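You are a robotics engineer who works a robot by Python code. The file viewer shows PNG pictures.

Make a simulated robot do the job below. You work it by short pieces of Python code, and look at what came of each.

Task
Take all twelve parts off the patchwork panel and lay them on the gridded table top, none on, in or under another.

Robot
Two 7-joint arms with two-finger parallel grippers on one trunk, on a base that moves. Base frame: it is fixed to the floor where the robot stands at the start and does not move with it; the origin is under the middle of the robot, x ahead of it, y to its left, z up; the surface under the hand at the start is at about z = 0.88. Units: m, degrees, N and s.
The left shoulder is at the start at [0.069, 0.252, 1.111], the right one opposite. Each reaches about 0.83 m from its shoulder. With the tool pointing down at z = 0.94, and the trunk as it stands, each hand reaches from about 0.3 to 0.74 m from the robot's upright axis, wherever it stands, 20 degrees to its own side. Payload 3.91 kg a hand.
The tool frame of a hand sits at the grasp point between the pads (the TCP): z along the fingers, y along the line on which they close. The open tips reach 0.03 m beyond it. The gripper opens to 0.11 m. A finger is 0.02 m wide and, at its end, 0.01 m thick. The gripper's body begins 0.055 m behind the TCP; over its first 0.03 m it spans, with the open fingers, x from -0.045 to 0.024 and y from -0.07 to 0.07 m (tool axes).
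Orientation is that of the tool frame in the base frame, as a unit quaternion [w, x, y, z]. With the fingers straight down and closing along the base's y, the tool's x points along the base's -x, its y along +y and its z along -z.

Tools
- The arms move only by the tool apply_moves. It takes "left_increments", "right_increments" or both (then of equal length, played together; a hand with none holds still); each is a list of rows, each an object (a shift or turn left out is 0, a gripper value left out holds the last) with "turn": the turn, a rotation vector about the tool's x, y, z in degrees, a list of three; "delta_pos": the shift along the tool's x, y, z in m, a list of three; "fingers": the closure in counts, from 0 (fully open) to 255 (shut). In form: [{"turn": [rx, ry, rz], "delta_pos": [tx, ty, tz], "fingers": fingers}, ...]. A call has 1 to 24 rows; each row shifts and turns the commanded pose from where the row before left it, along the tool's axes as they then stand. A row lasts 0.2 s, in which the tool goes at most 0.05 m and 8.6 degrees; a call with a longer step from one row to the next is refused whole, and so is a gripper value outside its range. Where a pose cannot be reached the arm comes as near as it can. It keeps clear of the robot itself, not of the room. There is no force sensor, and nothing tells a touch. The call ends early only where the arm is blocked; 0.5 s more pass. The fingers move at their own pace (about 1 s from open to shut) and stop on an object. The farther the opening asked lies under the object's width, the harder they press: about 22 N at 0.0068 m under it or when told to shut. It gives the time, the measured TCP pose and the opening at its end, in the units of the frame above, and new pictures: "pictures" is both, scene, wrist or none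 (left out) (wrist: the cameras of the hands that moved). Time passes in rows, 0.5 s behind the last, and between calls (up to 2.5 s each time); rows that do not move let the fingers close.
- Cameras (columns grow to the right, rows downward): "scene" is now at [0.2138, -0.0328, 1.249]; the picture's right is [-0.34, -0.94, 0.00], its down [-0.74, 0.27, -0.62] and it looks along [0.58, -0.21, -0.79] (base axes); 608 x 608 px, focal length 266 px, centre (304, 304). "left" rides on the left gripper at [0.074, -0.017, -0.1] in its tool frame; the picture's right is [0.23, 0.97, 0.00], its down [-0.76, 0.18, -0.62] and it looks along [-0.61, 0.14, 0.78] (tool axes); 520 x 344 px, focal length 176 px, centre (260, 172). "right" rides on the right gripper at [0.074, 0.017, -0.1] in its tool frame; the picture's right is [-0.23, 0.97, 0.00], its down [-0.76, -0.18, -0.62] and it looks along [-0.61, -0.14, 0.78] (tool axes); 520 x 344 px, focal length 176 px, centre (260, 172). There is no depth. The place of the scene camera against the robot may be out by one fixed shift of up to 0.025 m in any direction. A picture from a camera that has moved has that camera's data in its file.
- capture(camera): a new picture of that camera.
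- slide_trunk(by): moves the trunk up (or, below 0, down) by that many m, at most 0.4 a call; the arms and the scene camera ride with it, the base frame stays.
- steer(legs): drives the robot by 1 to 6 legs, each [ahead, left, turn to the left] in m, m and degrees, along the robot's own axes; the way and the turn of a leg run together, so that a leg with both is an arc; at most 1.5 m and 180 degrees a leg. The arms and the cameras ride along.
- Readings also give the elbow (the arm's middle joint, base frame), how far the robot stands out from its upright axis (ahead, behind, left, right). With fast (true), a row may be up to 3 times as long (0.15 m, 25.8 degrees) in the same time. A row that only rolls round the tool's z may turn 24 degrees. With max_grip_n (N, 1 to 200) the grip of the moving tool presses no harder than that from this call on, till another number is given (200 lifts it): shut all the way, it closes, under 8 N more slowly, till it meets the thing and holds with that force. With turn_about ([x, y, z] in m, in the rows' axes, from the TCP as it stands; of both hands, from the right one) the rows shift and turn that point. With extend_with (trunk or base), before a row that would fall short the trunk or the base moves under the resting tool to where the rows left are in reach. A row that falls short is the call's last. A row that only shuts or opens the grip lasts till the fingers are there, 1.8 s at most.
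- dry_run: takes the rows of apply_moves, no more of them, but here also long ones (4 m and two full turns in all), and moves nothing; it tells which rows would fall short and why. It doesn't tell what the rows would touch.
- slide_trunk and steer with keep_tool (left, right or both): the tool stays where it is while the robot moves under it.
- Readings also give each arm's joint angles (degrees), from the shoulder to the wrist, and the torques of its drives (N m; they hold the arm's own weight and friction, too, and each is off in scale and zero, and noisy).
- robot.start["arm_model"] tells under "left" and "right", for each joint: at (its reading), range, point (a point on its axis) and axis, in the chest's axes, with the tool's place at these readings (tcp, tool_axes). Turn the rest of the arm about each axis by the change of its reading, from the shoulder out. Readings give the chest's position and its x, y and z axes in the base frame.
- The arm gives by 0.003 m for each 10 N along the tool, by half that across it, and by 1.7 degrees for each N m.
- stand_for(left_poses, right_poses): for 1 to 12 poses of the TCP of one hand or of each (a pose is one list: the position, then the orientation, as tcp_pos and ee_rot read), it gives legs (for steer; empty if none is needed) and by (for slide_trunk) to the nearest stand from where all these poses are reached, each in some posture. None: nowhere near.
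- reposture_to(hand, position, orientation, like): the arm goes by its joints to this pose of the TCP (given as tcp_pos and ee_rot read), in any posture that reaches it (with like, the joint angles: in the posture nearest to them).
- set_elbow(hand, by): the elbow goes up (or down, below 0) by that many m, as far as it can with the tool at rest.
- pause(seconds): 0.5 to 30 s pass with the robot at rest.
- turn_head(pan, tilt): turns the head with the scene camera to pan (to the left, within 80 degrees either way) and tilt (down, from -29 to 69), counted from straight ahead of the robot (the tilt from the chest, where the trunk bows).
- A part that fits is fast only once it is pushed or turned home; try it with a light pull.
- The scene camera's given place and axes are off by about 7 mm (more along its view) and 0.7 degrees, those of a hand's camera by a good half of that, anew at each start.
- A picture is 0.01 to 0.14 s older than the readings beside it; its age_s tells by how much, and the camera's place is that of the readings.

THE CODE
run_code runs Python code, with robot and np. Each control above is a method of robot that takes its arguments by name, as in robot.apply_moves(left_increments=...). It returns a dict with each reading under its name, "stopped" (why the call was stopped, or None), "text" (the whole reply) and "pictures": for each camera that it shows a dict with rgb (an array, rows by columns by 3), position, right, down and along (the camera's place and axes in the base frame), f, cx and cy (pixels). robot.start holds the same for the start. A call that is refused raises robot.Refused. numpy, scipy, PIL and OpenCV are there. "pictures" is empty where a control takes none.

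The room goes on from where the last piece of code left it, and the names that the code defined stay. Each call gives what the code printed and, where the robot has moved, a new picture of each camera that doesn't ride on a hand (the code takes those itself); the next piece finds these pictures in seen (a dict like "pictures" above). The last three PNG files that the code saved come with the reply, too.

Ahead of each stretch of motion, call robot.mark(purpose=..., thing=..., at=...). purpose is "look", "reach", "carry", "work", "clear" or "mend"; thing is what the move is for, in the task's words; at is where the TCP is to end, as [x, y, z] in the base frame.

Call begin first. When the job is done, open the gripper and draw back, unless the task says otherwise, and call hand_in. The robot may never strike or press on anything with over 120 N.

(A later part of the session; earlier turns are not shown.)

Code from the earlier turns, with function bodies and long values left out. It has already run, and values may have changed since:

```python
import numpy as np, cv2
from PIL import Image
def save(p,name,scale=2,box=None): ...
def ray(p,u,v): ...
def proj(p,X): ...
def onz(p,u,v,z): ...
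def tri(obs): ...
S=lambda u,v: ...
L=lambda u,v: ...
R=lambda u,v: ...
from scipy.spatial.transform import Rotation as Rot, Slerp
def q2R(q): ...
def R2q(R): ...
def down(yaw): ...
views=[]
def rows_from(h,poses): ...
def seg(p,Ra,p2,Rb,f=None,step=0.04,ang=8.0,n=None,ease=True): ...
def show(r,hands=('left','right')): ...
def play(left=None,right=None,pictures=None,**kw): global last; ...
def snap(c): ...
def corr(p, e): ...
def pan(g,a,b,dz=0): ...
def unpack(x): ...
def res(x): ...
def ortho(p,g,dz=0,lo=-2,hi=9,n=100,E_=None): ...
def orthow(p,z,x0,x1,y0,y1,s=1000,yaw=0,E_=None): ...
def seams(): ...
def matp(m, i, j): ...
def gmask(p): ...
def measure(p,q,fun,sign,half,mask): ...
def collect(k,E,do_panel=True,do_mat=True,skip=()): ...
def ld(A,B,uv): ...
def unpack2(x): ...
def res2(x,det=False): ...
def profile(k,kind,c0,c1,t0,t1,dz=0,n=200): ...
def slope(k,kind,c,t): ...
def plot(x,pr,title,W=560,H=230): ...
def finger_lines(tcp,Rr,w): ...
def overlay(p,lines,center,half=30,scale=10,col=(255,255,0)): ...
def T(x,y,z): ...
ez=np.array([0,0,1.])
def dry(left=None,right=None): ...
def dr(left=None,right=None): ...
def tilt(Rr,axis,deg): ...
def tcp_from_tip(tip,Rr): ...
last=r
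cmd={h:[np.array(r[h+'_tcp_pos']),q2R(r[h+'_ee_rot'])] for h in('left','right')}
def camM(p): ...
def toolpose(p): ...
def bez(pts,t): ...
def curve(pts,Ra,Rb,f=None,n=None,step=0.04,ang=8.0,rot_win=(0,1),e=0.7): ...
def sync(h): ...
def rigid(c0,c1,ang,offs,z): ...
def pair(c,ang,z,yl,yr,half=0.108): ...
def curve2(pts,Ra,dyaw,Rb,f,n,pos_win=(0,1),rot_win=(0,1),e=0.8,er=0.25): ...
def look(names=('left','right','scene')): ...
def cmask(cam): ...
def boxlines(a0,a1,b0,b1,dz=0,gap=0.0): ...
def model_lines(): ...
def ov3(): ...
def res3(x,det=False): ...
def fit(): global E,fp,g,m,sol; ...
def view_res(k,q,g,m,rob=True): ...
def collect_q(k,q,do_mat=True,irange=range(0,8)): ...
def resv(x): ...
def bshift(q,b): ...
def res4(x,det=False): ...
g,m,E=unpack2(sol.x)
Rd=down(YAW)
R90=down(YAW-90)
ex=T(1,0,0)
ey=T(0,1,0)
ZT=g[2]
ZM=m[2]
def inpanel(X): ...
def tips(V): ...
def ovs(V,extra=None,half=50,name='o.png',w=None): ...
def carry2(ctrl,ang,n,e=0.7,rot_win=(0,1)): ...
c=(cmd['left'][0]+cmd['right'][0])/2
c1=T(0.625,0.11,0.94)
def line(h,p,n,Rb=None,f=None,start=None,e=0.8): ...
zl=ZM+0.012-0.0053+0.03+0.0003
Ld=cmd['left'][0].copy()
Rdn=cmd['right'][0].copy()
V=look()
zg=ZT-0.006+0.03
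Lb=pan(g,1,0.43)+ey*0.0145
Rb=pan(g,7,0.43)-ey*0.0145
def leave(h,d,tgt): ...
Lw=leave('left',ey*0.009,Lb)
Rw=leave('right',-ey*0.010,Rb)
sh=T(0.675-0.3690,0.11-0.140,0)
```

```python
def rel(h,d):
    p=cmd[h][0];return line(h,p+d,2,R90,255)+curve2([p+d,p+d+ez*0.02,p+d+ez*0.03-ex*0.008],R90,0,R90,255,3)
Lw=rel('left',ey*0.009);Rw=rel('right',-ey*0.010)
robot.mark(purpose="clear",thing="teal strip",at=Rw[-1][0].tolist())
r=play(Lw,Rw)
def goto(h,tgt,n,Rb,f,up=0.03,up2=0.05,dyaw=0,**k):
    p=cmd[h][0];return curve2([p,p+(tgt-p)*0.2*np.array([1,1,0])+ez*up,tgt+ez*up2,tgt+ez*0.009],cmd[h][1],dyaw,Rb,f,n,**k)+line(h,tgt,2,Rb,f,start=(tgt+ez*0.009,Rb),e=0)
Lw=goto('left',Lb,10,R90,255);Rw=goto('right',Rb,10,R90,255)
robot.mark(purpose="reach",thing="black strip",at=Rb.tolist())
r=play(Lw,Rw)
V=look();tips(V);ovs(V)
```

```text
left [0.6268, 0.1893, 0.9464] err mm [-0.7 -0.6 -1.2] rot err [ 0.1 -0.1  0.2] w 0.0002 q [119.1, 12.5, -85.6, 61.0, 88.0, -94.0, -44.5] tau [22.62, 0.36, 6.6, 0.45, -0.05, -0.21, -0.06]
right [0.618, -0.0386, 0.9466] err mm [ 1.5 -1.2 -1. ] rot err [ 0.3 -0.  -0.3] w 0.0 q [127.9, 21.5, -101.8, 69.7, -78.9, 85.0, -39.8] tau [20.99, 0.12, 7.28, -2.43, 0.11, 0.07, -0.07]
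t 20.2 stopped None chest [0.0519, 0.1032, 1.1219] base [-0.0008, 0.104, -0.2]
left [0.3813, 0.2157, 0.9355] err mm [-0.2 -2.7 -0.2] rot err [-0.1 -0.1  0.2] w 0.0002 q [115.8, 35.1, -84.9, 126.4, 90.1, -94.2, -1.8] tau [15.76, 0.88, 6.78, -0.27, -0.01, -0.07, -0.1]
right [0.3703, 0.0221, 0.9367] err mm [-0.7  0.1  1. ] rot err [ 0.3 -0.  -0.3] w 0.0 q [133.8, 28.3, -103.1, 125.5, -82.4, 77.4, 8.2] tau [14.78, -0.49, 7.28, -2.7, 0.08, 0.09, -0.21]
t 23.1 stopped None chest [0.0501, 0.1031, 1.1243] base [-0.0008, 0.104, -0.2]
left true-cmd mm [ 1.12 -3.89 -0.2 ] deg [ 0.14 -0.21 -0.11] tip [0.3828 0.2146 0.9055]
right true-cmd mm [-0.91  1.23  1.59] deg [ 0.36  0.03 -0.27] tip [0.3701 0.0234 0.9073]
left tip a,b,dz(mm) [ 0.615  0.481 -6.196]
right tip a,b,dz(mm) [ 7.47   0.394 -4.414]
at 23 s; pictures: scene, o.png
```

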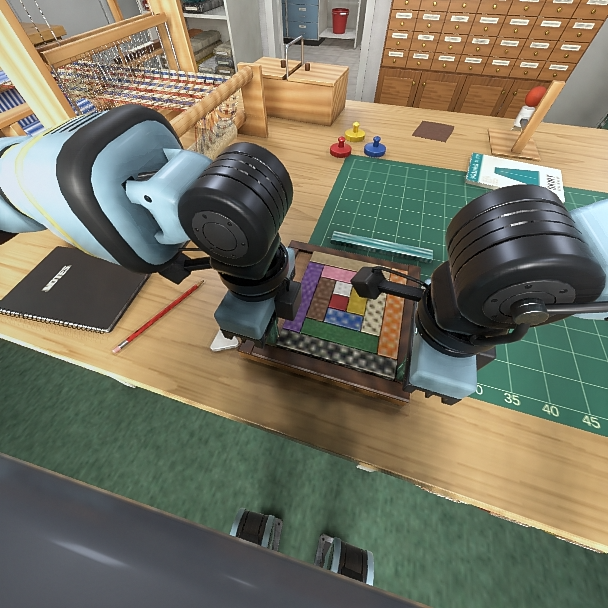

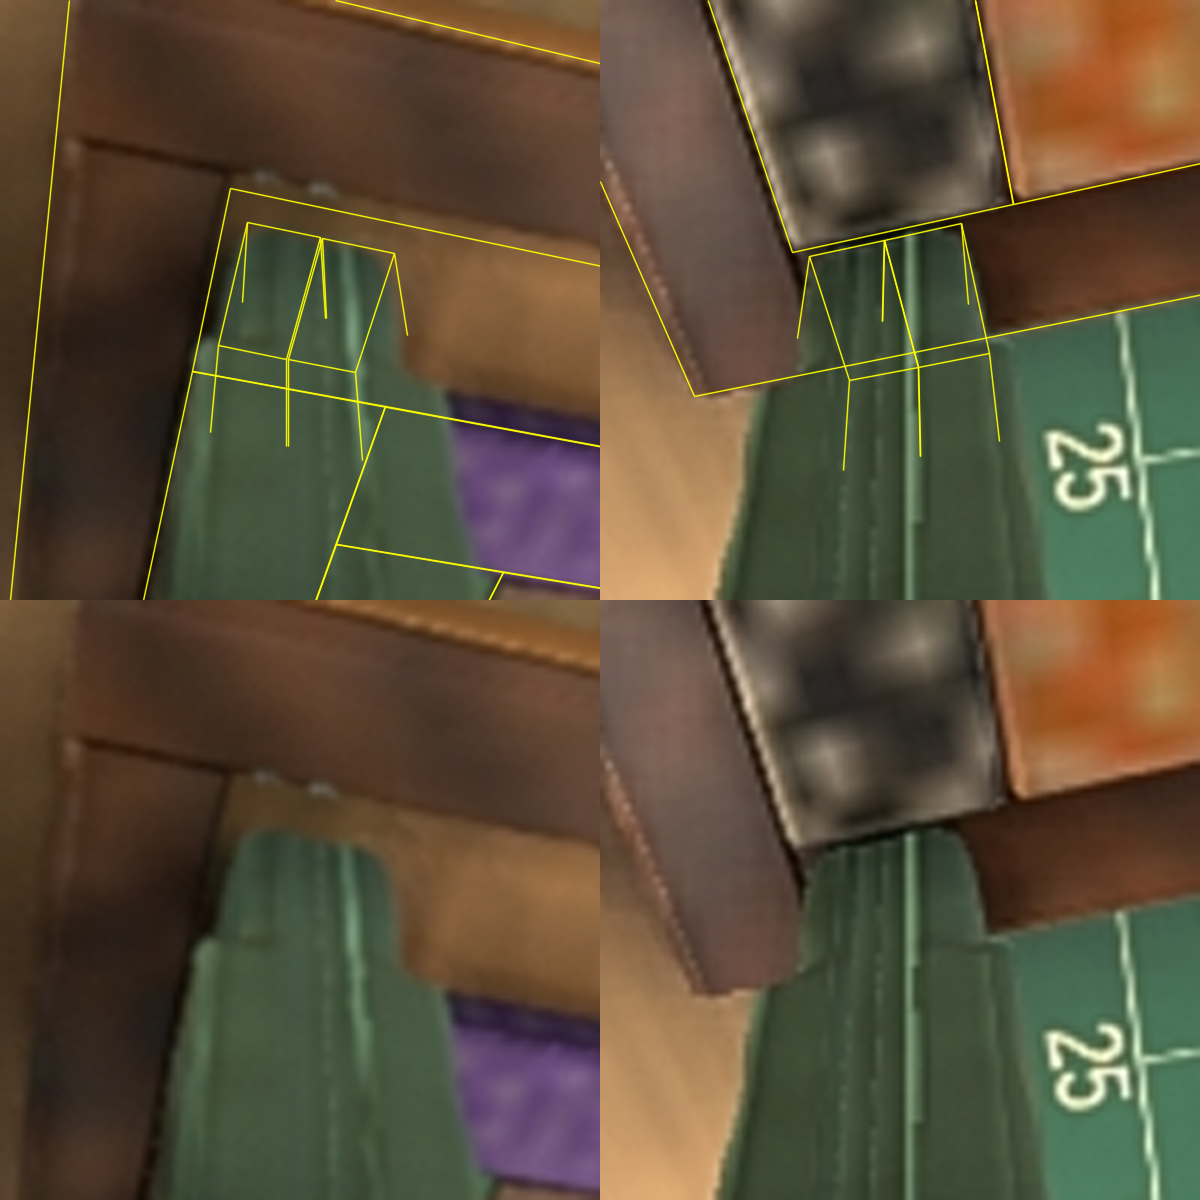

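```python
t0={h:np.array(last[h+'_joint torques']) for h in('left','right')}
robot.mark(purpose="reach",thing="black strip",at=(cmd['right'][0]+ey*0.0075).tolist())
r=play(line('left',cmd['left'][0]-ey*0.0052,3,f=255),line('right',cmd['right'][0]+ey*0.0075-ez*0.0004,3,f=255))
F={h:np.linalg.norm((np.array(r[h+'_joint torques'])-t0[h])[4:6])/0.22 for h in t0};print(F)
if min(F.values())>5:
    robot.mark(purpose="carry",thing="black strip",at=(cmd['right'][0]+ez*0.022).tolist())
    r=play(line('left',cmd['left'][0]+ez*0.022,4,f=255),line('right',cmd['right'][0]+ez*0.022,4,f=255))
V=look();tips(V);save(V['right'],'r.png',2)
```

```text
left [0.3823, 0.2137, 0.9347] err mm [ 1.   0.5 -1. ] rot err [ 0.5 -0.2  0.2] w 0.0002 q [115.9, 34.6, -84.9, 126.0, 90.1, -94.6, -1.5] tau [16.09, -1.73, 7.47, -0.57, -0.08, 1.26, -0.08]
right [0.3726, 0.0275, 0.9369] err mm [ 1.2 -1.9  1.6] rot err [-0.2  0.2 -0.4] w 0.0 q [133.7, 27.1, -102.9, 124.6, -82.1, 77.9, 8.6] tau [15.37, -2.38, 8.77, -2.89, -0.17, -1.38, -0.07]
t 24.1 stopped None chest [0.0499, 0.1031, 1.1243] base [-0.0008, 0.104, -0.2]
{'left': np.float64(6.053821960594688), 'right': np.float64(6.777758960668756)}
left [0.3822, 0.2129, 0.9585] err mm [ 0.9 -0.3  0.8] rot err [ 0.5 -0.   0.2] w 0.0002 q [117.9, 34.3, -82.8, 125.7, 93.4, -96.3, -1.3] tau [15.77, -1.82, 7.56, -0.23, -0.05, 1.18, -0.13]
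right [0.3713, 0.026, 0.9577] err mm [-0.1 -3.4  0.4] rot err [-0.2  0.  -0.4] w 0.0 q [135.4, 27.6, -100.8, 124.3, -79.1, 79.6, 7.7] tau [15.34, -1.77, 9.06, -3.31, -0.06, -1.07, -0.15]
t 25.3 stopped None chest [0.05, 0.1031, 1.1243] base [-0.0008, 0.104, -0.2]
left true-cmd mm [ 0.95 -0.72 -0.98] deg [ 0.5  -0.12  0.05] tip [0.3823 0.2127 0.9267]
right true-cmd mm [ 0.74 -3.19  0.76] deg [-0.3   0.12 -0.34] tip [0.3721 0.0261 0.928 ]
left tip a,b,dz(mm) [ 0.682  0.467 15.02 ]
right tip a,b,dz(mm) [ 7.369  0.461 16.36 ]
at 25 s; pictures: scene, r.png
```

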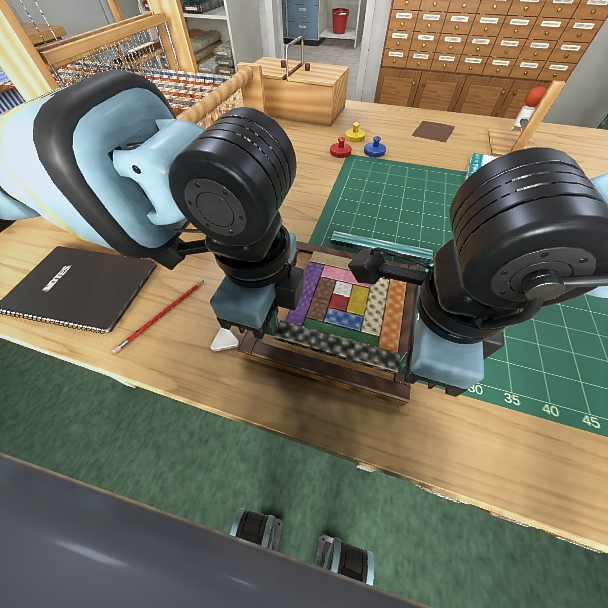

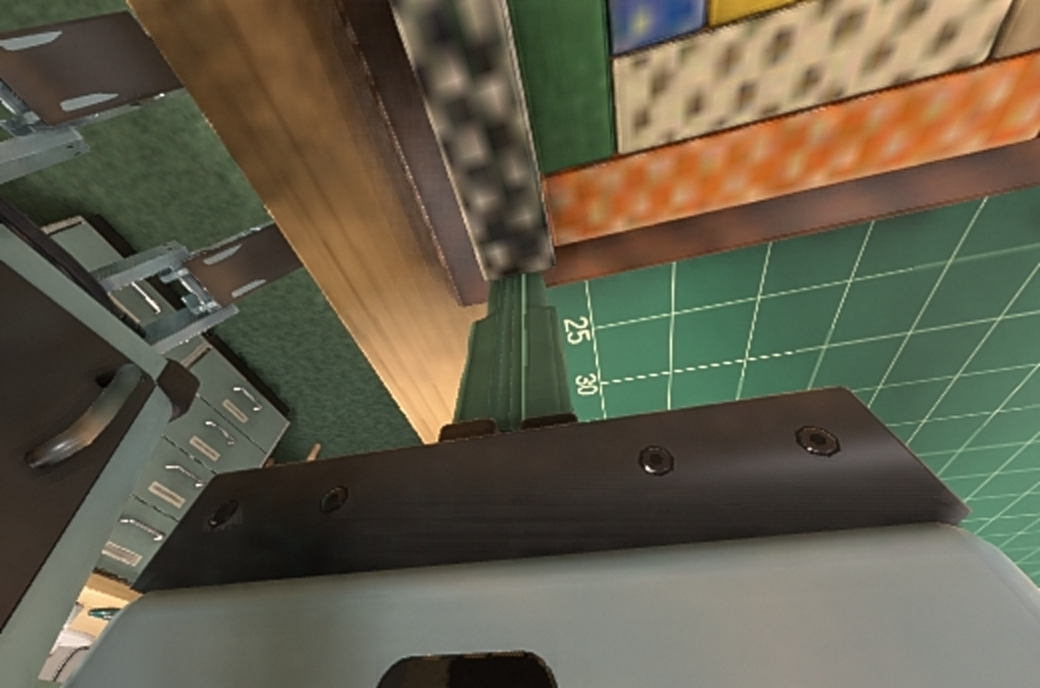

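```python
c=(cmd['left'][0]+cmd['right'][0])/2
c1=T(0.678,0.112,0.9178)
Lw,Rw=carry2([c+[0.10,0,0.02],c1+[0.0,0,0.085],c1+ez*0.008],0,15)
Lw=[(p-ey*0.001,R_,f) for p,R_,f in Lw];Rw=[(p+ey*0.001,R_,f) for p,R_,f in Rw]
for W_ in(Lw,Rw): W_+=[(W_[-1][0]-ez*d,W_[-1][1],255) for d in(0.005,0.008)]
print(np.round([[*l[0],*r_[0]] for l,r_ in zip(Lw,Rw)],3))
d=dr(Lw,Rw)['text'];print(d)
if d.startswith('every'):
    robot.mark(purpose="carry",thing="black strip",at=Rw[-1][0].tolist())
    r=play(Lw,Rw)
    V=look();save(V['right'],'r.png',2)
```

```text
[[ 0.391  0.212  0.96   0.381  0.03   0.959]
 [ 0.406  0.211  0.962  0.396  0.03   0.962]
 [ 0.425  0.21   0.966  0.415  0.028  0.965]
 [ 0.448  0.208  0.969  0.438  0.026  0.969]
 [ 0.474  0.205  0.972  0.464  0.023  0.972]
 [ 0.502  0.201  0.975  0.492  0.019  0.975]
 [ 0.531  0.196  0.977  0.522  0.014  0.977]
 [ 0.561  0.191  0.978  0.551  0.009  0.978]
 [ 0.59   0.186  0.978  0.581  0.004  0.977]
 [ 0.618  0.181  0.975  0.609 -0.001  0.975]
 [ 0.644  0.176  0.97   0.634 -0.006  0.969]
 [ 0.665  0.171  0.961  0.655 -0.01   0.961]
 [ 0.68   0.168  0.949  0.67  -0.014  0.949]
 [ 0.687  0.167  0.936  0.677 -0.015  0.935]
 [ 0.688  0.166  0.926  0.678 -0.015  0.926]
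 [ 0.688  0.166  0.921  0.678 -0.015  0.921]
 [ 0.688  0.166  0.918  0.678 -0.015  0.918]]
left hand would fall short: row 14, 17 (row 14: the arm is stretched; short by 0.003 m and 0.0 degrees; the last pose is in reach with the trunk moved by -0.05 m; with extend_with the robot looks for a place from which the rows are in reach)
at 25 s; pictures: scene
```

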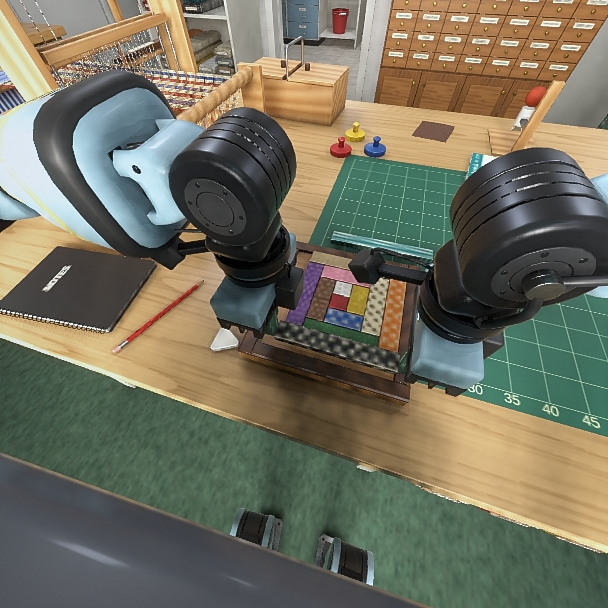

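```python
def topview(p,z,x0=0.32,x1=0.74,y0=-0.32,y1=0.30,s=2000,name='o.png',lines=None):
    im=orthow(p,z,x0,x1,y0,y1,s=s,yaw=g[3]).copy()
    for x in np.arange(np.ceil(x0*50)/50,x1,0.02):
        v=int((x1-x)*s);cv2.line(im,(0,v),(12,v),(255,255,0),1);cv2.putText(im,f"{x:.2f}",(14,v+4),0,0.4,(255,255,0),1)
    for y in np.arange(np.ceil(y0*25)/25,y1,0.04):
        u=int((y1-y)*s);cv2.line(im,(u,0),(u,12),(255,255,0),1);cv2.putText(im,f"{y:.2f}",(u-15,25),0,0.4,(255,255,0),1)
    for a,b in (lines or []):
        f=lambda X:(int(round((y1-X@ey)*s)),int(round((x1-X@ex)*s)))
        cv2.line(im,f(a),f(b),(255,255,0),1)
    Image.fromarray(im).save(name)
sv_=[v for v in views if v['cam']=='scene']
topview(sv_[-2],ZM+0.012,0.5,0.74,-0.06,0.30,3000)
for x_,y_ in((0.668,0.132),(0.672,0.132)):
    c1=T(x_,y_,0.9178)
    Lw,Rw=carry2([c+[0.10,0,0.02],c1+[0.0,0,0.085],c1+ez*0.008],0,15)
    Lw=[(p-ey*0.001,R_,f) for p,R_,f in Lw];Rw=[(p+ey*0.001,R_,f) for p,R_,f in Rw]
    for W_ in(Lw,Rw): W_+=[(W_[-1][0]-ez*d,W_[-1][1],255) for d in(0.005,0.008)]
    print(x_,dr(Lw,Rw)['text'])
```

```text
0.668 every row is in reach
0.672 every row is in reach
at 25 s; pictures: scene, o.png
```

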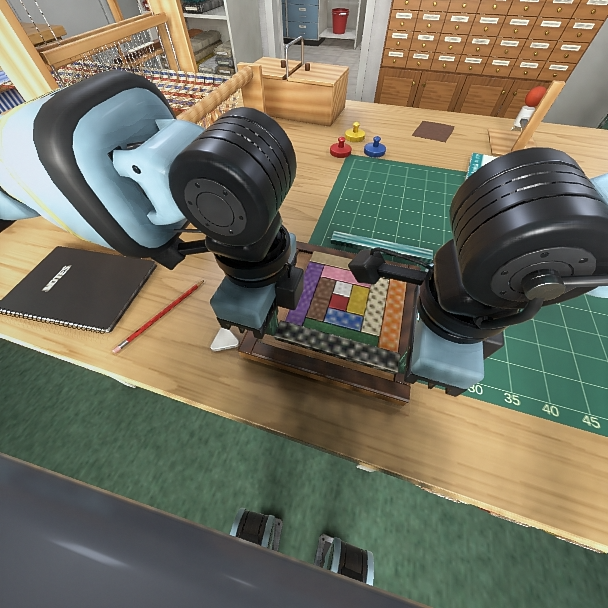

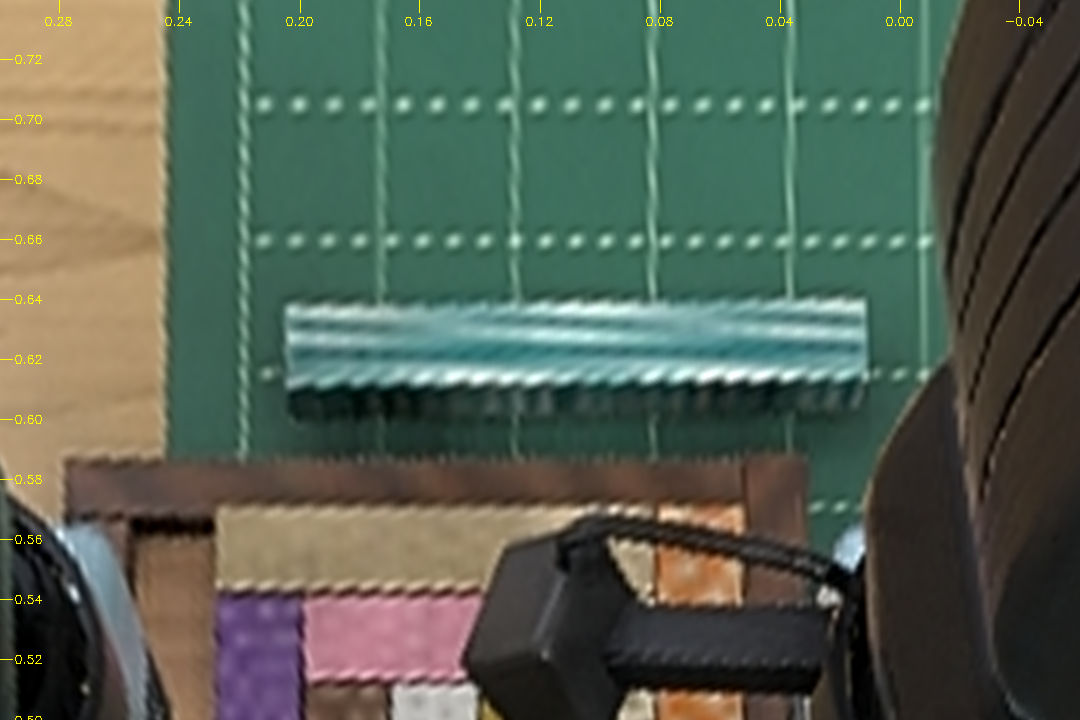

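```python
c1=T(0.670,0.130,0.9180)
Lw,Rw=carry2([c+[0.10,0,0.02],c1+[0.0,0,0.085],c1+ez*0.008],0,15)
Lw=[(p-ey*0.001,R_,f) for p,R_,f in Lw];Rw=[(p+ey*0.001,R_,f) for p,R_,f in Rw]
for W_ in(Lw,Rw): W_+=[(W_[-1][0]-ez*d,W_[-1][1],255) for d in(0.005,0.008)]
d=dr(Lw,Rw)['text'];print(d)
if d.startswith('every'):
    robot.mark(purpose="carry",thing="black strip",at=Rw[-1][0].tolist())
    r=play(Lw,Rw)
    V=look();save(V['right'],'r.png',2)
```

```text
every row is in reach
left [0.6819, 0.1866, 0.9174] err mm [ 1.   1.8 -0.8] rot err [ 0.2 -0.1  0.3] w 0.0002 q [116.9, -3.1, -84.8, 26.0, 84.1, -90.8, -63.8] tau [23.87, -2.74, 4.18, 1.78, 0.69, 0.46, -0.06]
right [0.6717, -0.0015, 0.9169] err mm [ 0.6 -4.5 -0.9] rot err [-0.2 -0.2 -0.1] w 0.0 q [122.0, 5.4, -101.4, 40.9, -79.6, 85.2, -52.1] tau [22.36, -2.9, 5.8, -1.57, 0.82, -0.51, -0.13]
t 29.0 stopped None chest [0.0513, 0.1033, 1.123] base [-0.0008, 0.104, -0.2]
left true-cmd mm [ 1.27 -0.15 -0.59] deg [ 0.4  -0.12  0.17] tip [0.6822 0.1848 0.8876]
right true-cmd mm [ 0.55 -5.2  -1.07] deg [-0.01  0.04 -0.03] tip [ 0.6717 -0.0022  0.8867]
at 29 s; pictures: scene, r.png
```

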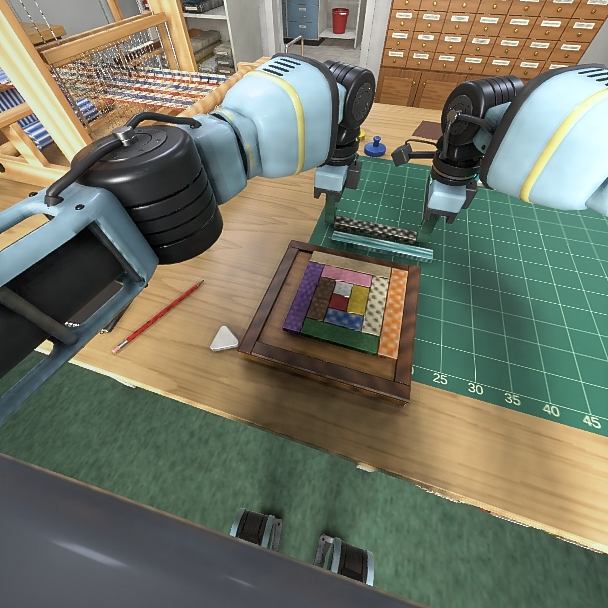

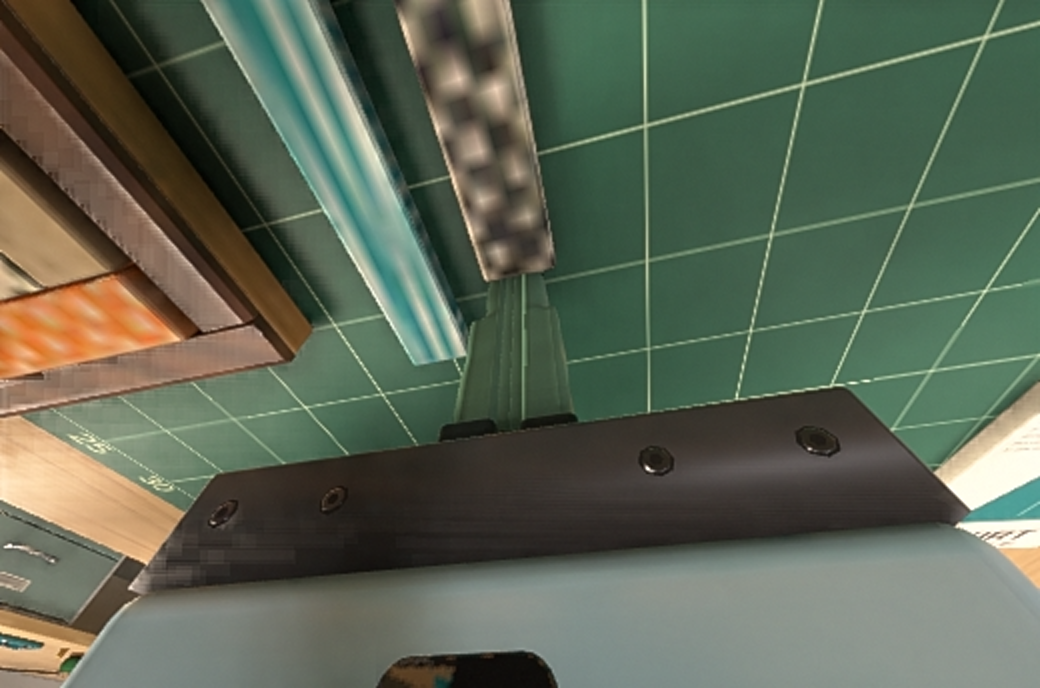

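```python
def rel(h,d):
    p=cmd[h][0];return line(h,p+d,2,R90,255)+curve2([p+d,p+d+ez*0.02,p+d+ez*0.03-ex*0.012],R90,0,R90,255,3)
Lw=rel('left',ey*0.009);Rw=rel('right',-ey*0.010)
robot.mark(purpose="clear",thing="black strip",at=Rw[-1][0].tolist())
r=play(Lw,Rw)
cnt=lambda w:int(round(255*(1-w/0.11)))
def at(a,b,dz=-0.006):
    p=pan(g,a,b);p[2]=ZT+dz+0.03;return p
Lp=at(6.53,7)+ex*0.0145;Rp=at(6.5,0.47)
Lw=goto('left',Lp,15,R90,255,up=0.035,pos_win=(0.3,1));Rw=goto('right',Rp,15,Rd,cnt(0.044),up=0.035,dyaw=90,pos_win=(0,0.9),rot_win=(0,0.9))
push=line('left',Lp-ex*0.0295,4,f=255,start=(Lp,R90))
print(np.round([[*l[0],*r_[0],np.linalg.norm(l[0]-r_[0])] for l,r_ in zip(Lw,Rw)],3))
print(dr(Lw+push,Rw+[Rw[-1]]*4)['text'])
```

```text
left [0.6688, 0.1921, 0.949] err mm [-0.6 -2.3  0.8] rot err [-0.  -0.2  0.2] w 0.0002 q [120.1, 3.6, -86.3, 39.3, 87.8, -93.3, -57.3] tau [23.47, -0.19, 4.57, -0.06, -0.07, -0.17, -0.15]
right [0.6585, -0.0079, 0.9485] err mm [-0.1 -1.6  0.7] rot err [ 0.3 -0.2 -0.1] w 0.0 q [125.6, 10.1, -100.4, 49.7, -78.9, 87.0, -48.2] tau [21.93, -0.44, 5.85, -3.12, 0.09, 0.09, -0.16]
t 30.5 stopped None chest [0.0503, 0.1028, 1.1208] base [-0.0008, 0.104, -0.2]
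[[ 0.669  0.194  0.948  0.651 -0.005  0.952  0.2  ]
 [ 0.669  0.194  0.948  0.638 -0.002  0.957  0.199]
 [ 0.669  0.194  0.948  0.618  0.002  0.963  0.2  ]
 [ 0.669  0.194  0.948  0.594  0.007  0.967  0.203]
 [ 0.668  0.193  0.95   0.566  0.012  0.971  0.208]
 [ 0.663  0.184  0.957  0.536  0.018  0.973  0.21 ]
 [ 0.654  0.17   0.964  0.505  0.024  0.975  0.209]
 [ 0.642  0.152  0.97   0.475  0.03   0.974  0.207]
 [ 0.629  0.131  0.973  0.446  0.036  0.973  0.206]
 [ 0.614  0.108  0.975  0.42   0.041  0.969  0.206]
 [ 0.6    0.086  0.974  0.398  0.046  0.964  0.207]
 [ 0.587  0.066  0.97   0.382  0.049  0.957  0.207]
 [ 0.577  0.05   0.963  0.374  0.05   0.948  0.204]
 [ 0.571  0.041  0.952  0.374  0.05   0.945  0.198]
 [ 0.57   0.039  0.945  0.374  0.05   0.945  0.197]
 [ 0.57   0.039  0.94   0.374  0.05   0.94   0.197]
 [ 0.57   0.039  0.936  0.374  0.05   0.936  0.197]]
every row is in reach
at 30 s; pictures: scene
```

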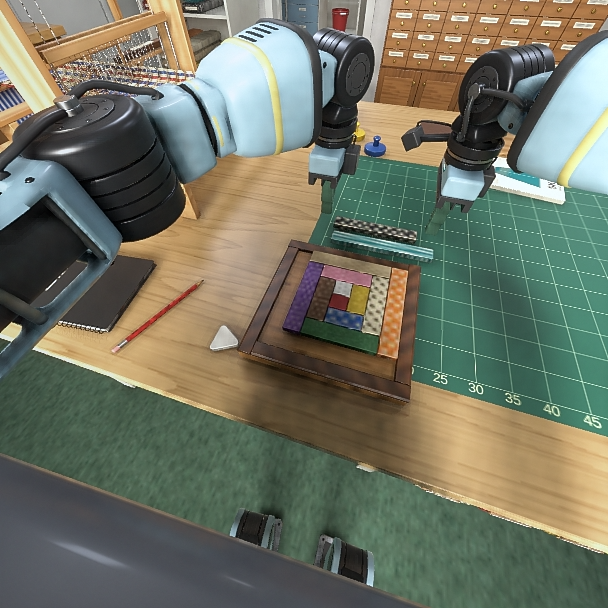

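```python
robot.mark(purpose="reach",thing="orange strip",at=Rp.tolist())
r=play(Lw,Rw)
V=look();tips(V);ovs(V,half=60)
```

```text
left [0.5694, 0.0367, 0.9349] err mm [-0.9 -2.2 -0.8] rot err [-0.1 -0.1  0.2] w 0.0002 q [117.9, -5.6, -85.9, 56.2, 86.9, -93.0, -31.3] tau [20.81, 0.08, 5.94, -0.05, -0.26, 0.04, -0.1]
right [0.3744, 0.0476, 0.9358] err mm [ 0.8 -2.7  0.1] rot err [ 0.2 -0.  -0.1] w 0.0439 q [128.8, 24.1, -97.7, 122.0, -84.1, 81.9, -79.9] tau [15.07, -0.62, 6.27, -2.14, 0.2, -0.19, -0.05]
t 34.3 stopped None chest [0.0506, 0.1028, 1.1238] base [-0.0008, 0.104, -0.2]
left true-cmd mm [ 0.08 -2.11  0.12] deg [-0.02 -0.25 -0.04] tip [0.5705 0.0368 0.9058]
right true-cmd mm [0.72 0.15 0.35] deg [ 0.22 -0.    0.01] tip [0.3744 0.0506 0.906 ]
left tip a,b,dz(mm) [ 6.605  7.53  -5.88 ]
right tip a,b,dz(mm) [ 6.489  0.495 -5.651]
at 34 s; pictures: scene, o.png
```

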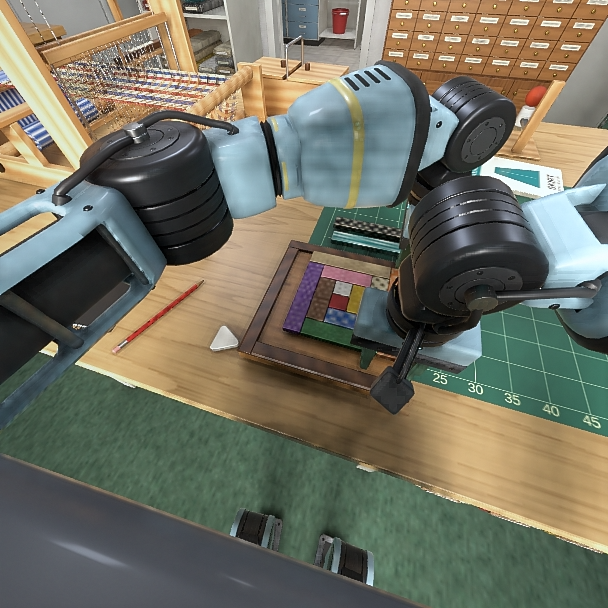

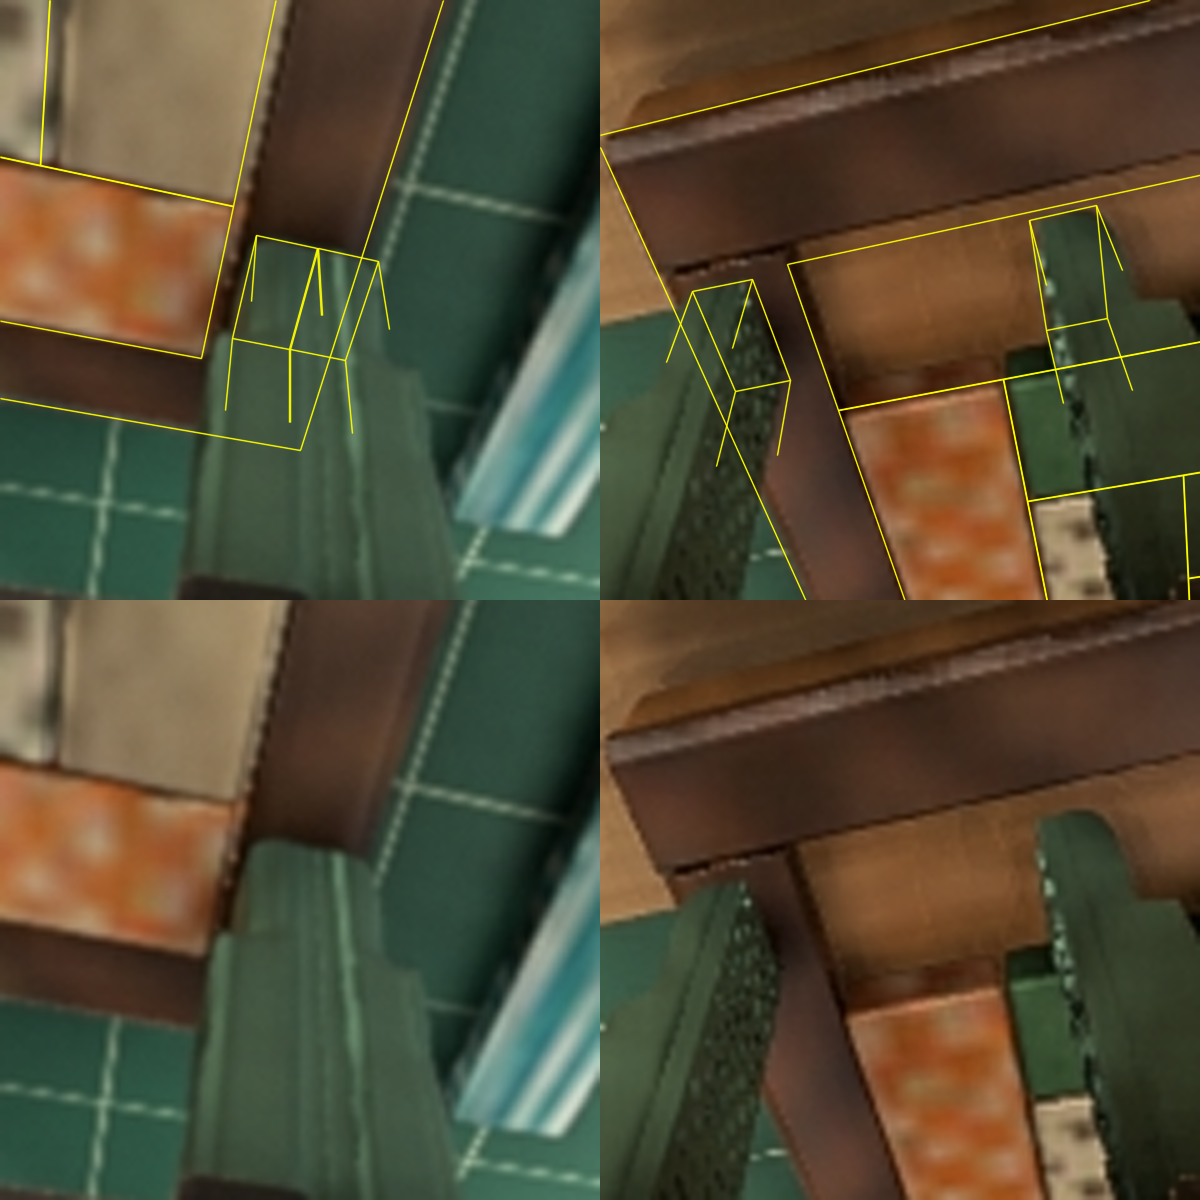

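```python
Lq=cmd['left'][0]-ex*0.028+ey*0.001
robot.mark(purpose="work",thing="orange strip",at=Lq.tolist())
r=play(line('left',Lq,4,f=255))
V=look();tips(V);ovs(V,half=60)
```

```text
left [0.5425, 0.0411, 0.9346] err mm [ 0.1 -0.3 -1.1] rot err [-0.1 -0.1  0.2] w 0.0002 q [118.3, -1.9, -86.7, 66.3, 88.0, -92.7, -24.8] tau [21.22, 0.38, 7.13, -0.37, 0.0, -0.12, -0.08]
t 35.4 stopped None chest [0.0508, 0.1032, 1.1221] base [-0.0008, 0.104, -0.2]
left true-cmd mm [ 0.07 -2.28 -0.15] deg [-0.   -0.1  -0.09] tip [0.5425 0.0391 0.9055]
right true-cmd mm [0.8  0.22 0.37] deg [0.15 0.01 0.  ] tip [0.3744 0.0506 0.906 ]
left tip a,b,dz(mm) [ 6.576  6.526 -6.145]
right tip a,b,dz(mm) [ 6.488  0.498 -5.635]
at 35 s; pictures: scene, o.png
```

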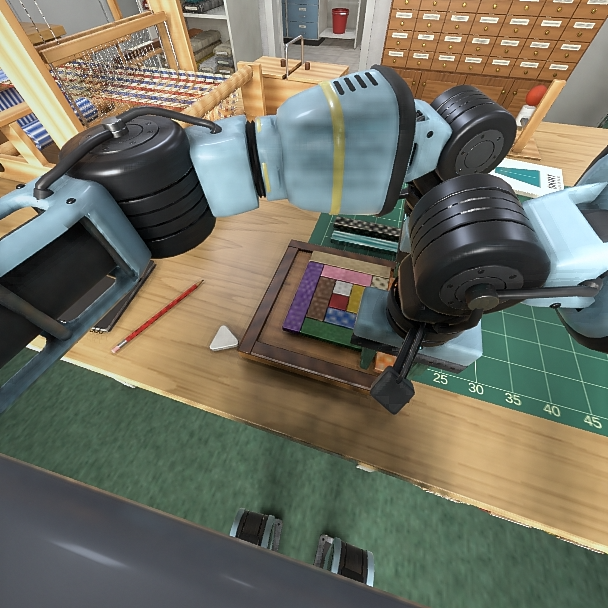

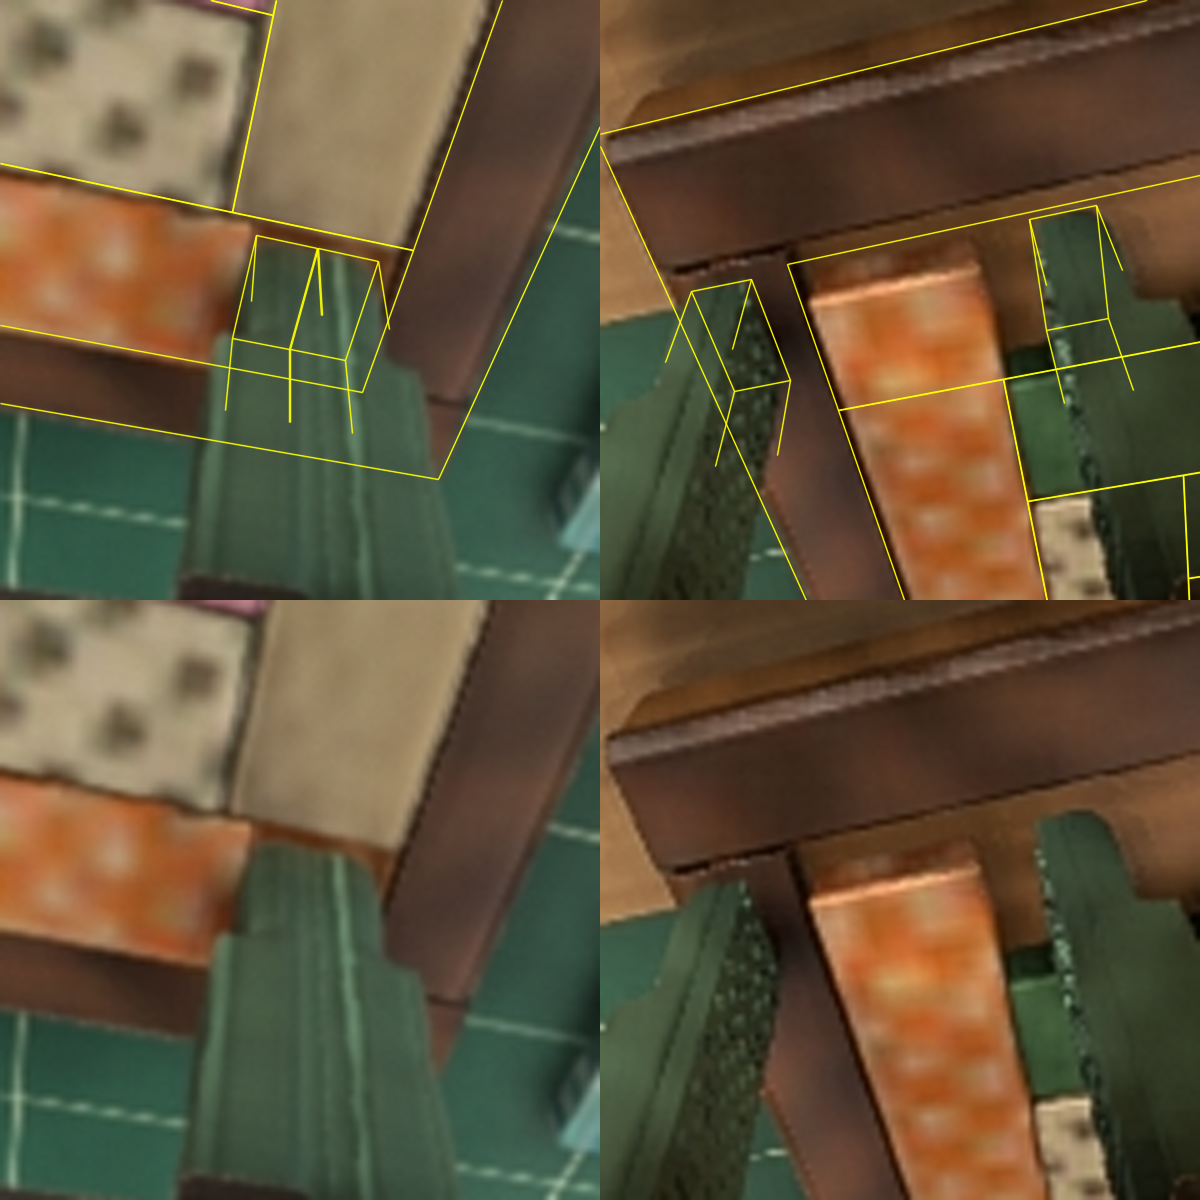

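```python
def hold(h,n,f=None): return [(cmd[h][0],cmd[h][1],f)]*n
p=cmd['left'][0]
Lw=curve2([p,p+ex*0.004+ez*0.004,p+ex*0.003+ez*0.022],R90,0,R90,255,3)
robot.mark(purpose="reach",thing="orange strip",at=cmd['right'][0].tolist())
r=play(Lw,hold('right',3,255))
if 0.022<r['right_width']<0.031:
    Lt=at(1,6.55)+ey*0.016
    p=cmd['left'][0]
    Lw=curve2([p,p+ez*0.01+ey*0.03,Lt+ez*0.035,Lt+ez*0.012],R90,0,R90,255,7)
    Rw=line('right',cmd['right'][0]+ez*0.028,5,f=255);Rw+=[Rw[-1]]*2
    robot.mark(purpose="carry",thing="orange strip",at=Rw[-1][0].tolist())
    r=play(Lw,Rw)
V=look();save(V['right'],'r.png',2);save(V['left'],'l.png',2)
```

```text
left [0.5451, 0.0405, 0.9569] err mm [-0.3 -0.8 -0.8] rot err [-0.1 -0.1  0.2] w 0.0002 q [120.0, -2.4, -85.2, 65.0, 89.0, -94.8, -25.6] tau [21.36, 0.66, 6.77, -0.04, -0.07, -0.1, -0.09]
right [0.3742, 0.0476, 0.9359] err mm [ 0.6 -2.7  0.2] rot err [-0.1  0.  -0.1] w 0.0263 q [129.0, 23.9, -97.6, 121.8, -83.8, 82.2, -79.9] tau [14.45, 0.41, 6.43, -2.07, -0.29, -0.13, -0.09]
t 36.4 stopped None chest [0.0506, 0.103, 1.1222] base [-0.0008, 0.104, -0.2]
left [0.5518, 0.2099, 0.9461] err mm [-0.6 -0.8 -1.6] rot err [-0.1 -0.1  0.2] w 0.0002 q [118.5, 24.9, -85.0, 87.4, 89.3, -94.7, -30.6] tau [20.23, 0.23, 7.61, 0.32, -0.19, -0.1, -0.01]
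right [0.3741, 0.0497, 0.9628] err mm [ 0.5 -0.6 -0.9] rot err [-0.1  0.1 -0.2] w 0.0263 q [132.5, 24.1, -95.5, 121.3, -79.3, 83.7, -80.7] tau [14.55, -0.2, 7.19, -2.56, -0.03, -0.04, -0.13]
t 38.2 stopped None chest [0.0526, 0.1028, 1.1209] base [-0.0008, 0.104, -0.2]
left true-cmd mm [-0.36 -0.68 -1.87] deg [ 0.04 -0.19 -0.07] tip [0.5522 0.21   0.9158]
right true-cmd mm [-0.21  0.01  0.05] deg [-0.08  0.17 -0.09] tip [0.3733 0.0503 0.9337]
at 38 s; pictures: scene, r.png, l.png
```

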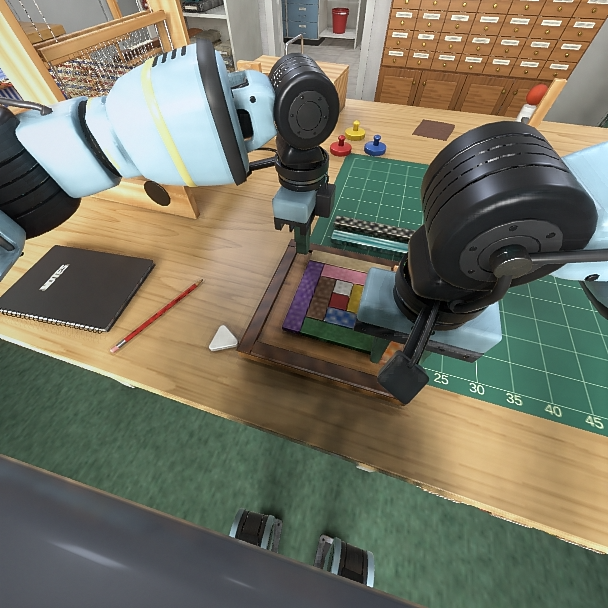

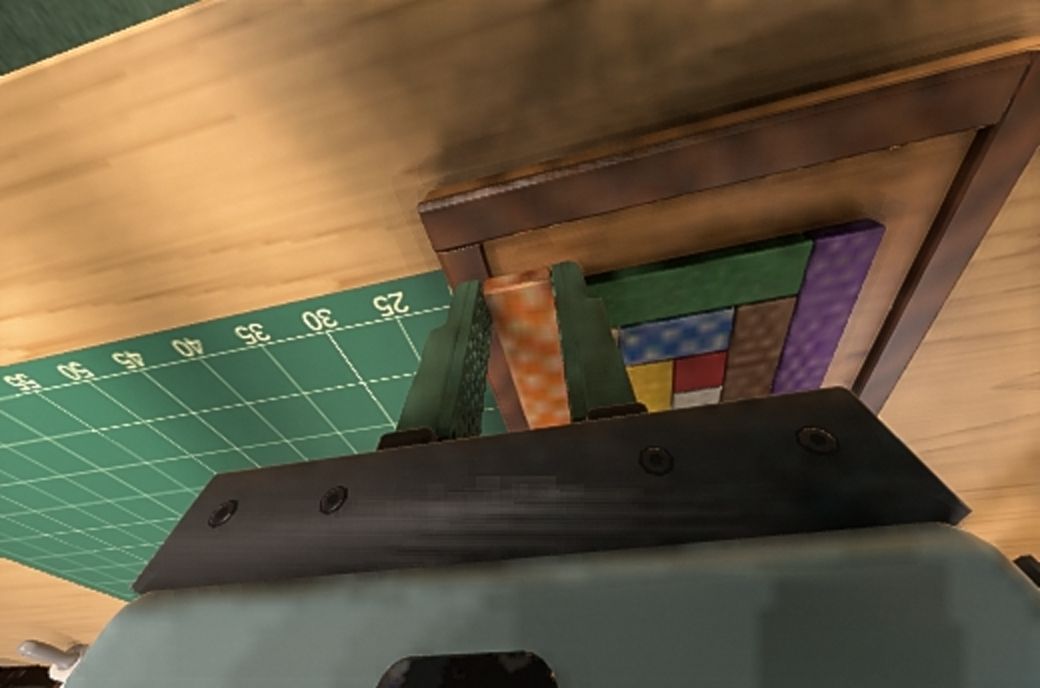

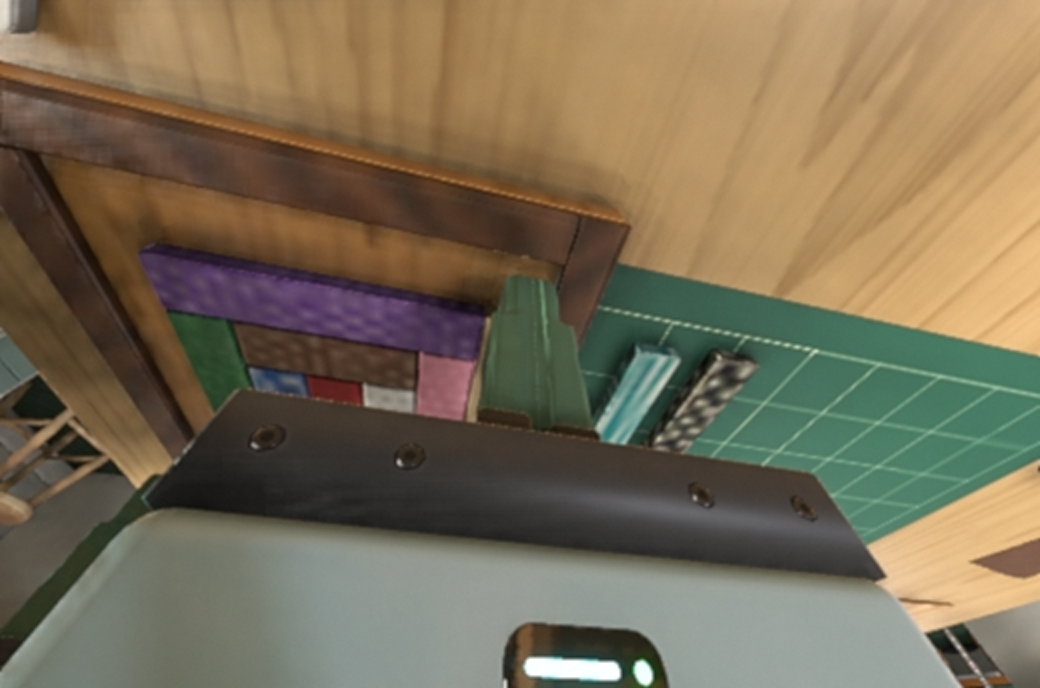

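```python
def heldlines(p,x0,x1,ztop=0.0243,pitch=0):
    # strip in the tool frame along tool x from x0 to x1
    Rp_=Rot.from_euler('y',pitch,degrees=True)
    c=[p['T']+p['RT'].apply(Rp_.apply([x,y,0])+[0,0,ztop]) for x,y in((x0,-.0136),(x1,-.0136),(x1,.0136),(x0,.0136))]
    return [(c[i],c[(i+1)%4]) for i in range(4)]
p=V['right'];c=p['T']+p['RT'].apply([-0.03,0,0.024])
Image.fromarray(np.hstack([overlay(p,heldlines(p,0.009,-0.158,pitch=a),c,50,6) for a in(0,5)])).save('o.png')
```

```text
at 38 s; pictures: o.png
```

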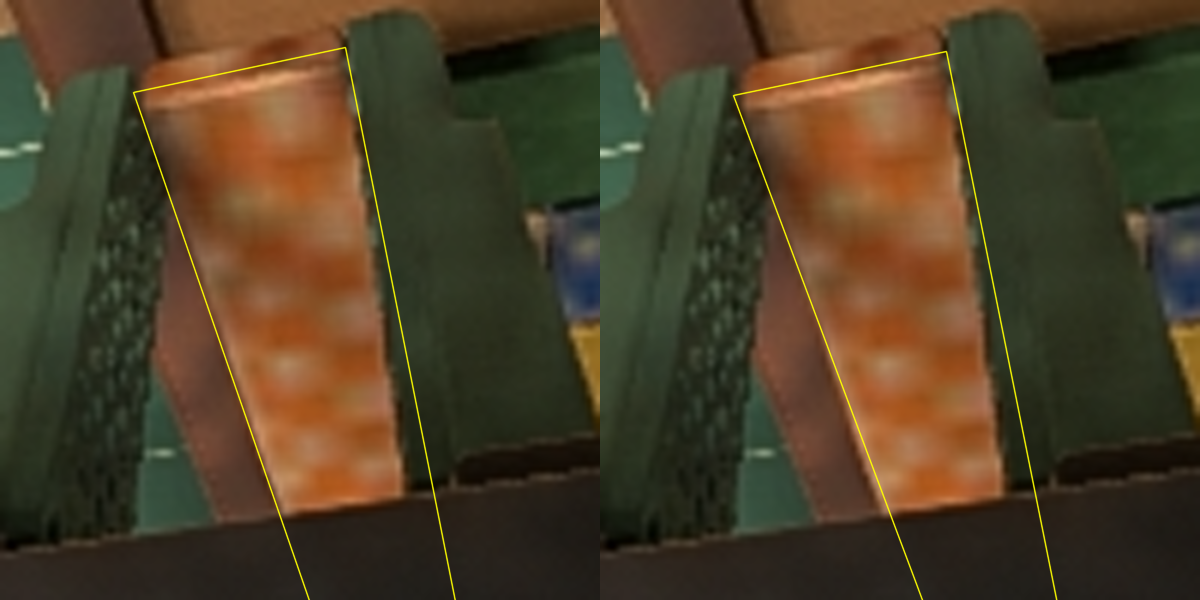

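```python
def chain(h,steps):
    out=[];st=cmd[h]
    for s in steps:
        p,n=s[0],s[1];f=s[2] if len(s)>2 else 255
        w=line(h,p,n,f=f,start=st);out+=w;st=(w[-1][0],w[-1][1])
    return out
yb=ey*0.001
Lw=chain('left',[(at(0.46,6.55,-0.0055)+yb,2),(at(1.52,6.55,-0.0055)+yb,4),(at(1.45,6.53,-0.0055)+yb,1),(at(1.45,5.48,-0.0055)+yb,4),(at(1.44,5.6,-0.003)+yb,1),(at(1.42,5.62,0.014)+yb,2)])
ZP=0.9167
def carry1(tgt,n,dyaw=0,Rb=None,up=0.015,up2=0.075,**k):
    p,Ra=cmd['right'];Rb=Rb or Ra
    return curve2([p,p+(tgt-p)*0.3*np.array([1,1,0])+ez*up,tgt+ez*up2,tgt+ez*0.008],Ra,dyaw,Rb,255,n,**k)+[(tgt+ez*0.003,Rb,255),(tgt,Rb,255)]
Rw=carry1(T(0.415,-0.225,ZP),12)
print(np.round([[*l[0],*r_[0]] for l,r_ in zip(Lw,Rw)],3))
d=dr(Lw,Rw)['text'];print(d)
if d.startswith('every'):
    robot.mark(purpose="carry",thing="orange strip",at=Rw[-1][0].tolist())
    r=play(Lw,Rw)
    V=look();save(V['right'],'r.png',2);save(V['left'],'l.png',2)
```

```text
[[ 0.552  0.211  0.942  0.375  0.04   0.965]
 [ 0.552  0.211  0.936  0.376  0.021  0.968]
 [ 0.552  0.206  0.936  0.379 -0.005  0.971]
 [ 0.552  0.196  0.936  0.382 -0.036  0.974]
 [ 0.551  0.186  0.936  0.385 -0.071  0.975]
 [ 0.551  0.181  0.936  0.389 -0.108  0.976]
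 [ 0.55   0.183  0.936  0.393 -0.145  0.974]
 [ 0.545  0.183  0.936  0.396 -0.18   0.97 ]
 [ 0.536  0.184  0.936  0.399 -0.21   0.962]
 [ 0.526  0.184  0.936  0.401 -0.234  0.95 ]
 [ 0.521  0.185  0.936  0.402 -0.245  0.935]
 [ 0.524  0.185  0.939  0.402 -0.247  0.925]
 [ 0.525  0.185  0.947  0.402 -0.247  0.92 ]
 [ 0.525  0.185  0.956  0.402 -0.247  0.917]]
every row is in reach
left [0.5256, 0.1852, 0.9555] err mm [ 0.6 -0.2 -0.2] rot err [-0.1 -0.1  0.2] w 0.0002 q [118.8, 23.2, -84.5, 91.8, 90.0, -95.5, -24.4] tau [20.12, -0.07, 7.66, -0.18, 0.04, -0.1, -0.09]
right [0.4032, -0.2482, 0.9166] err mm [ 0.9 -1.3 -0.1] rot err [-0.1  0.  -0.1] w 0.0263 q [128.8, 75.0, -102.6, 125.0, -89.5, 86.2, -127.0] tau [10.06, -2.36, 6.63, -0.83, 0.01, -0.02, -0.12]
t 41.5 stopped None chest [0.052, 0.1026, 1.1218] base [-0.0008, 0.104, -0.2]
left true-cmd mm [ 1.08 -1.29 -0.59] deg [ 0.14 -0.23 -0.02] tip [0.5262 0.1842 0.9251]
right true-cmd mm [-0.32 -0.52 -0.3 ] deg [-0.09  0.1  -0.13] tip [ 0.402  -0.2475  0.8864]
at 41 s; pictures: scene, r.png, l.png
```

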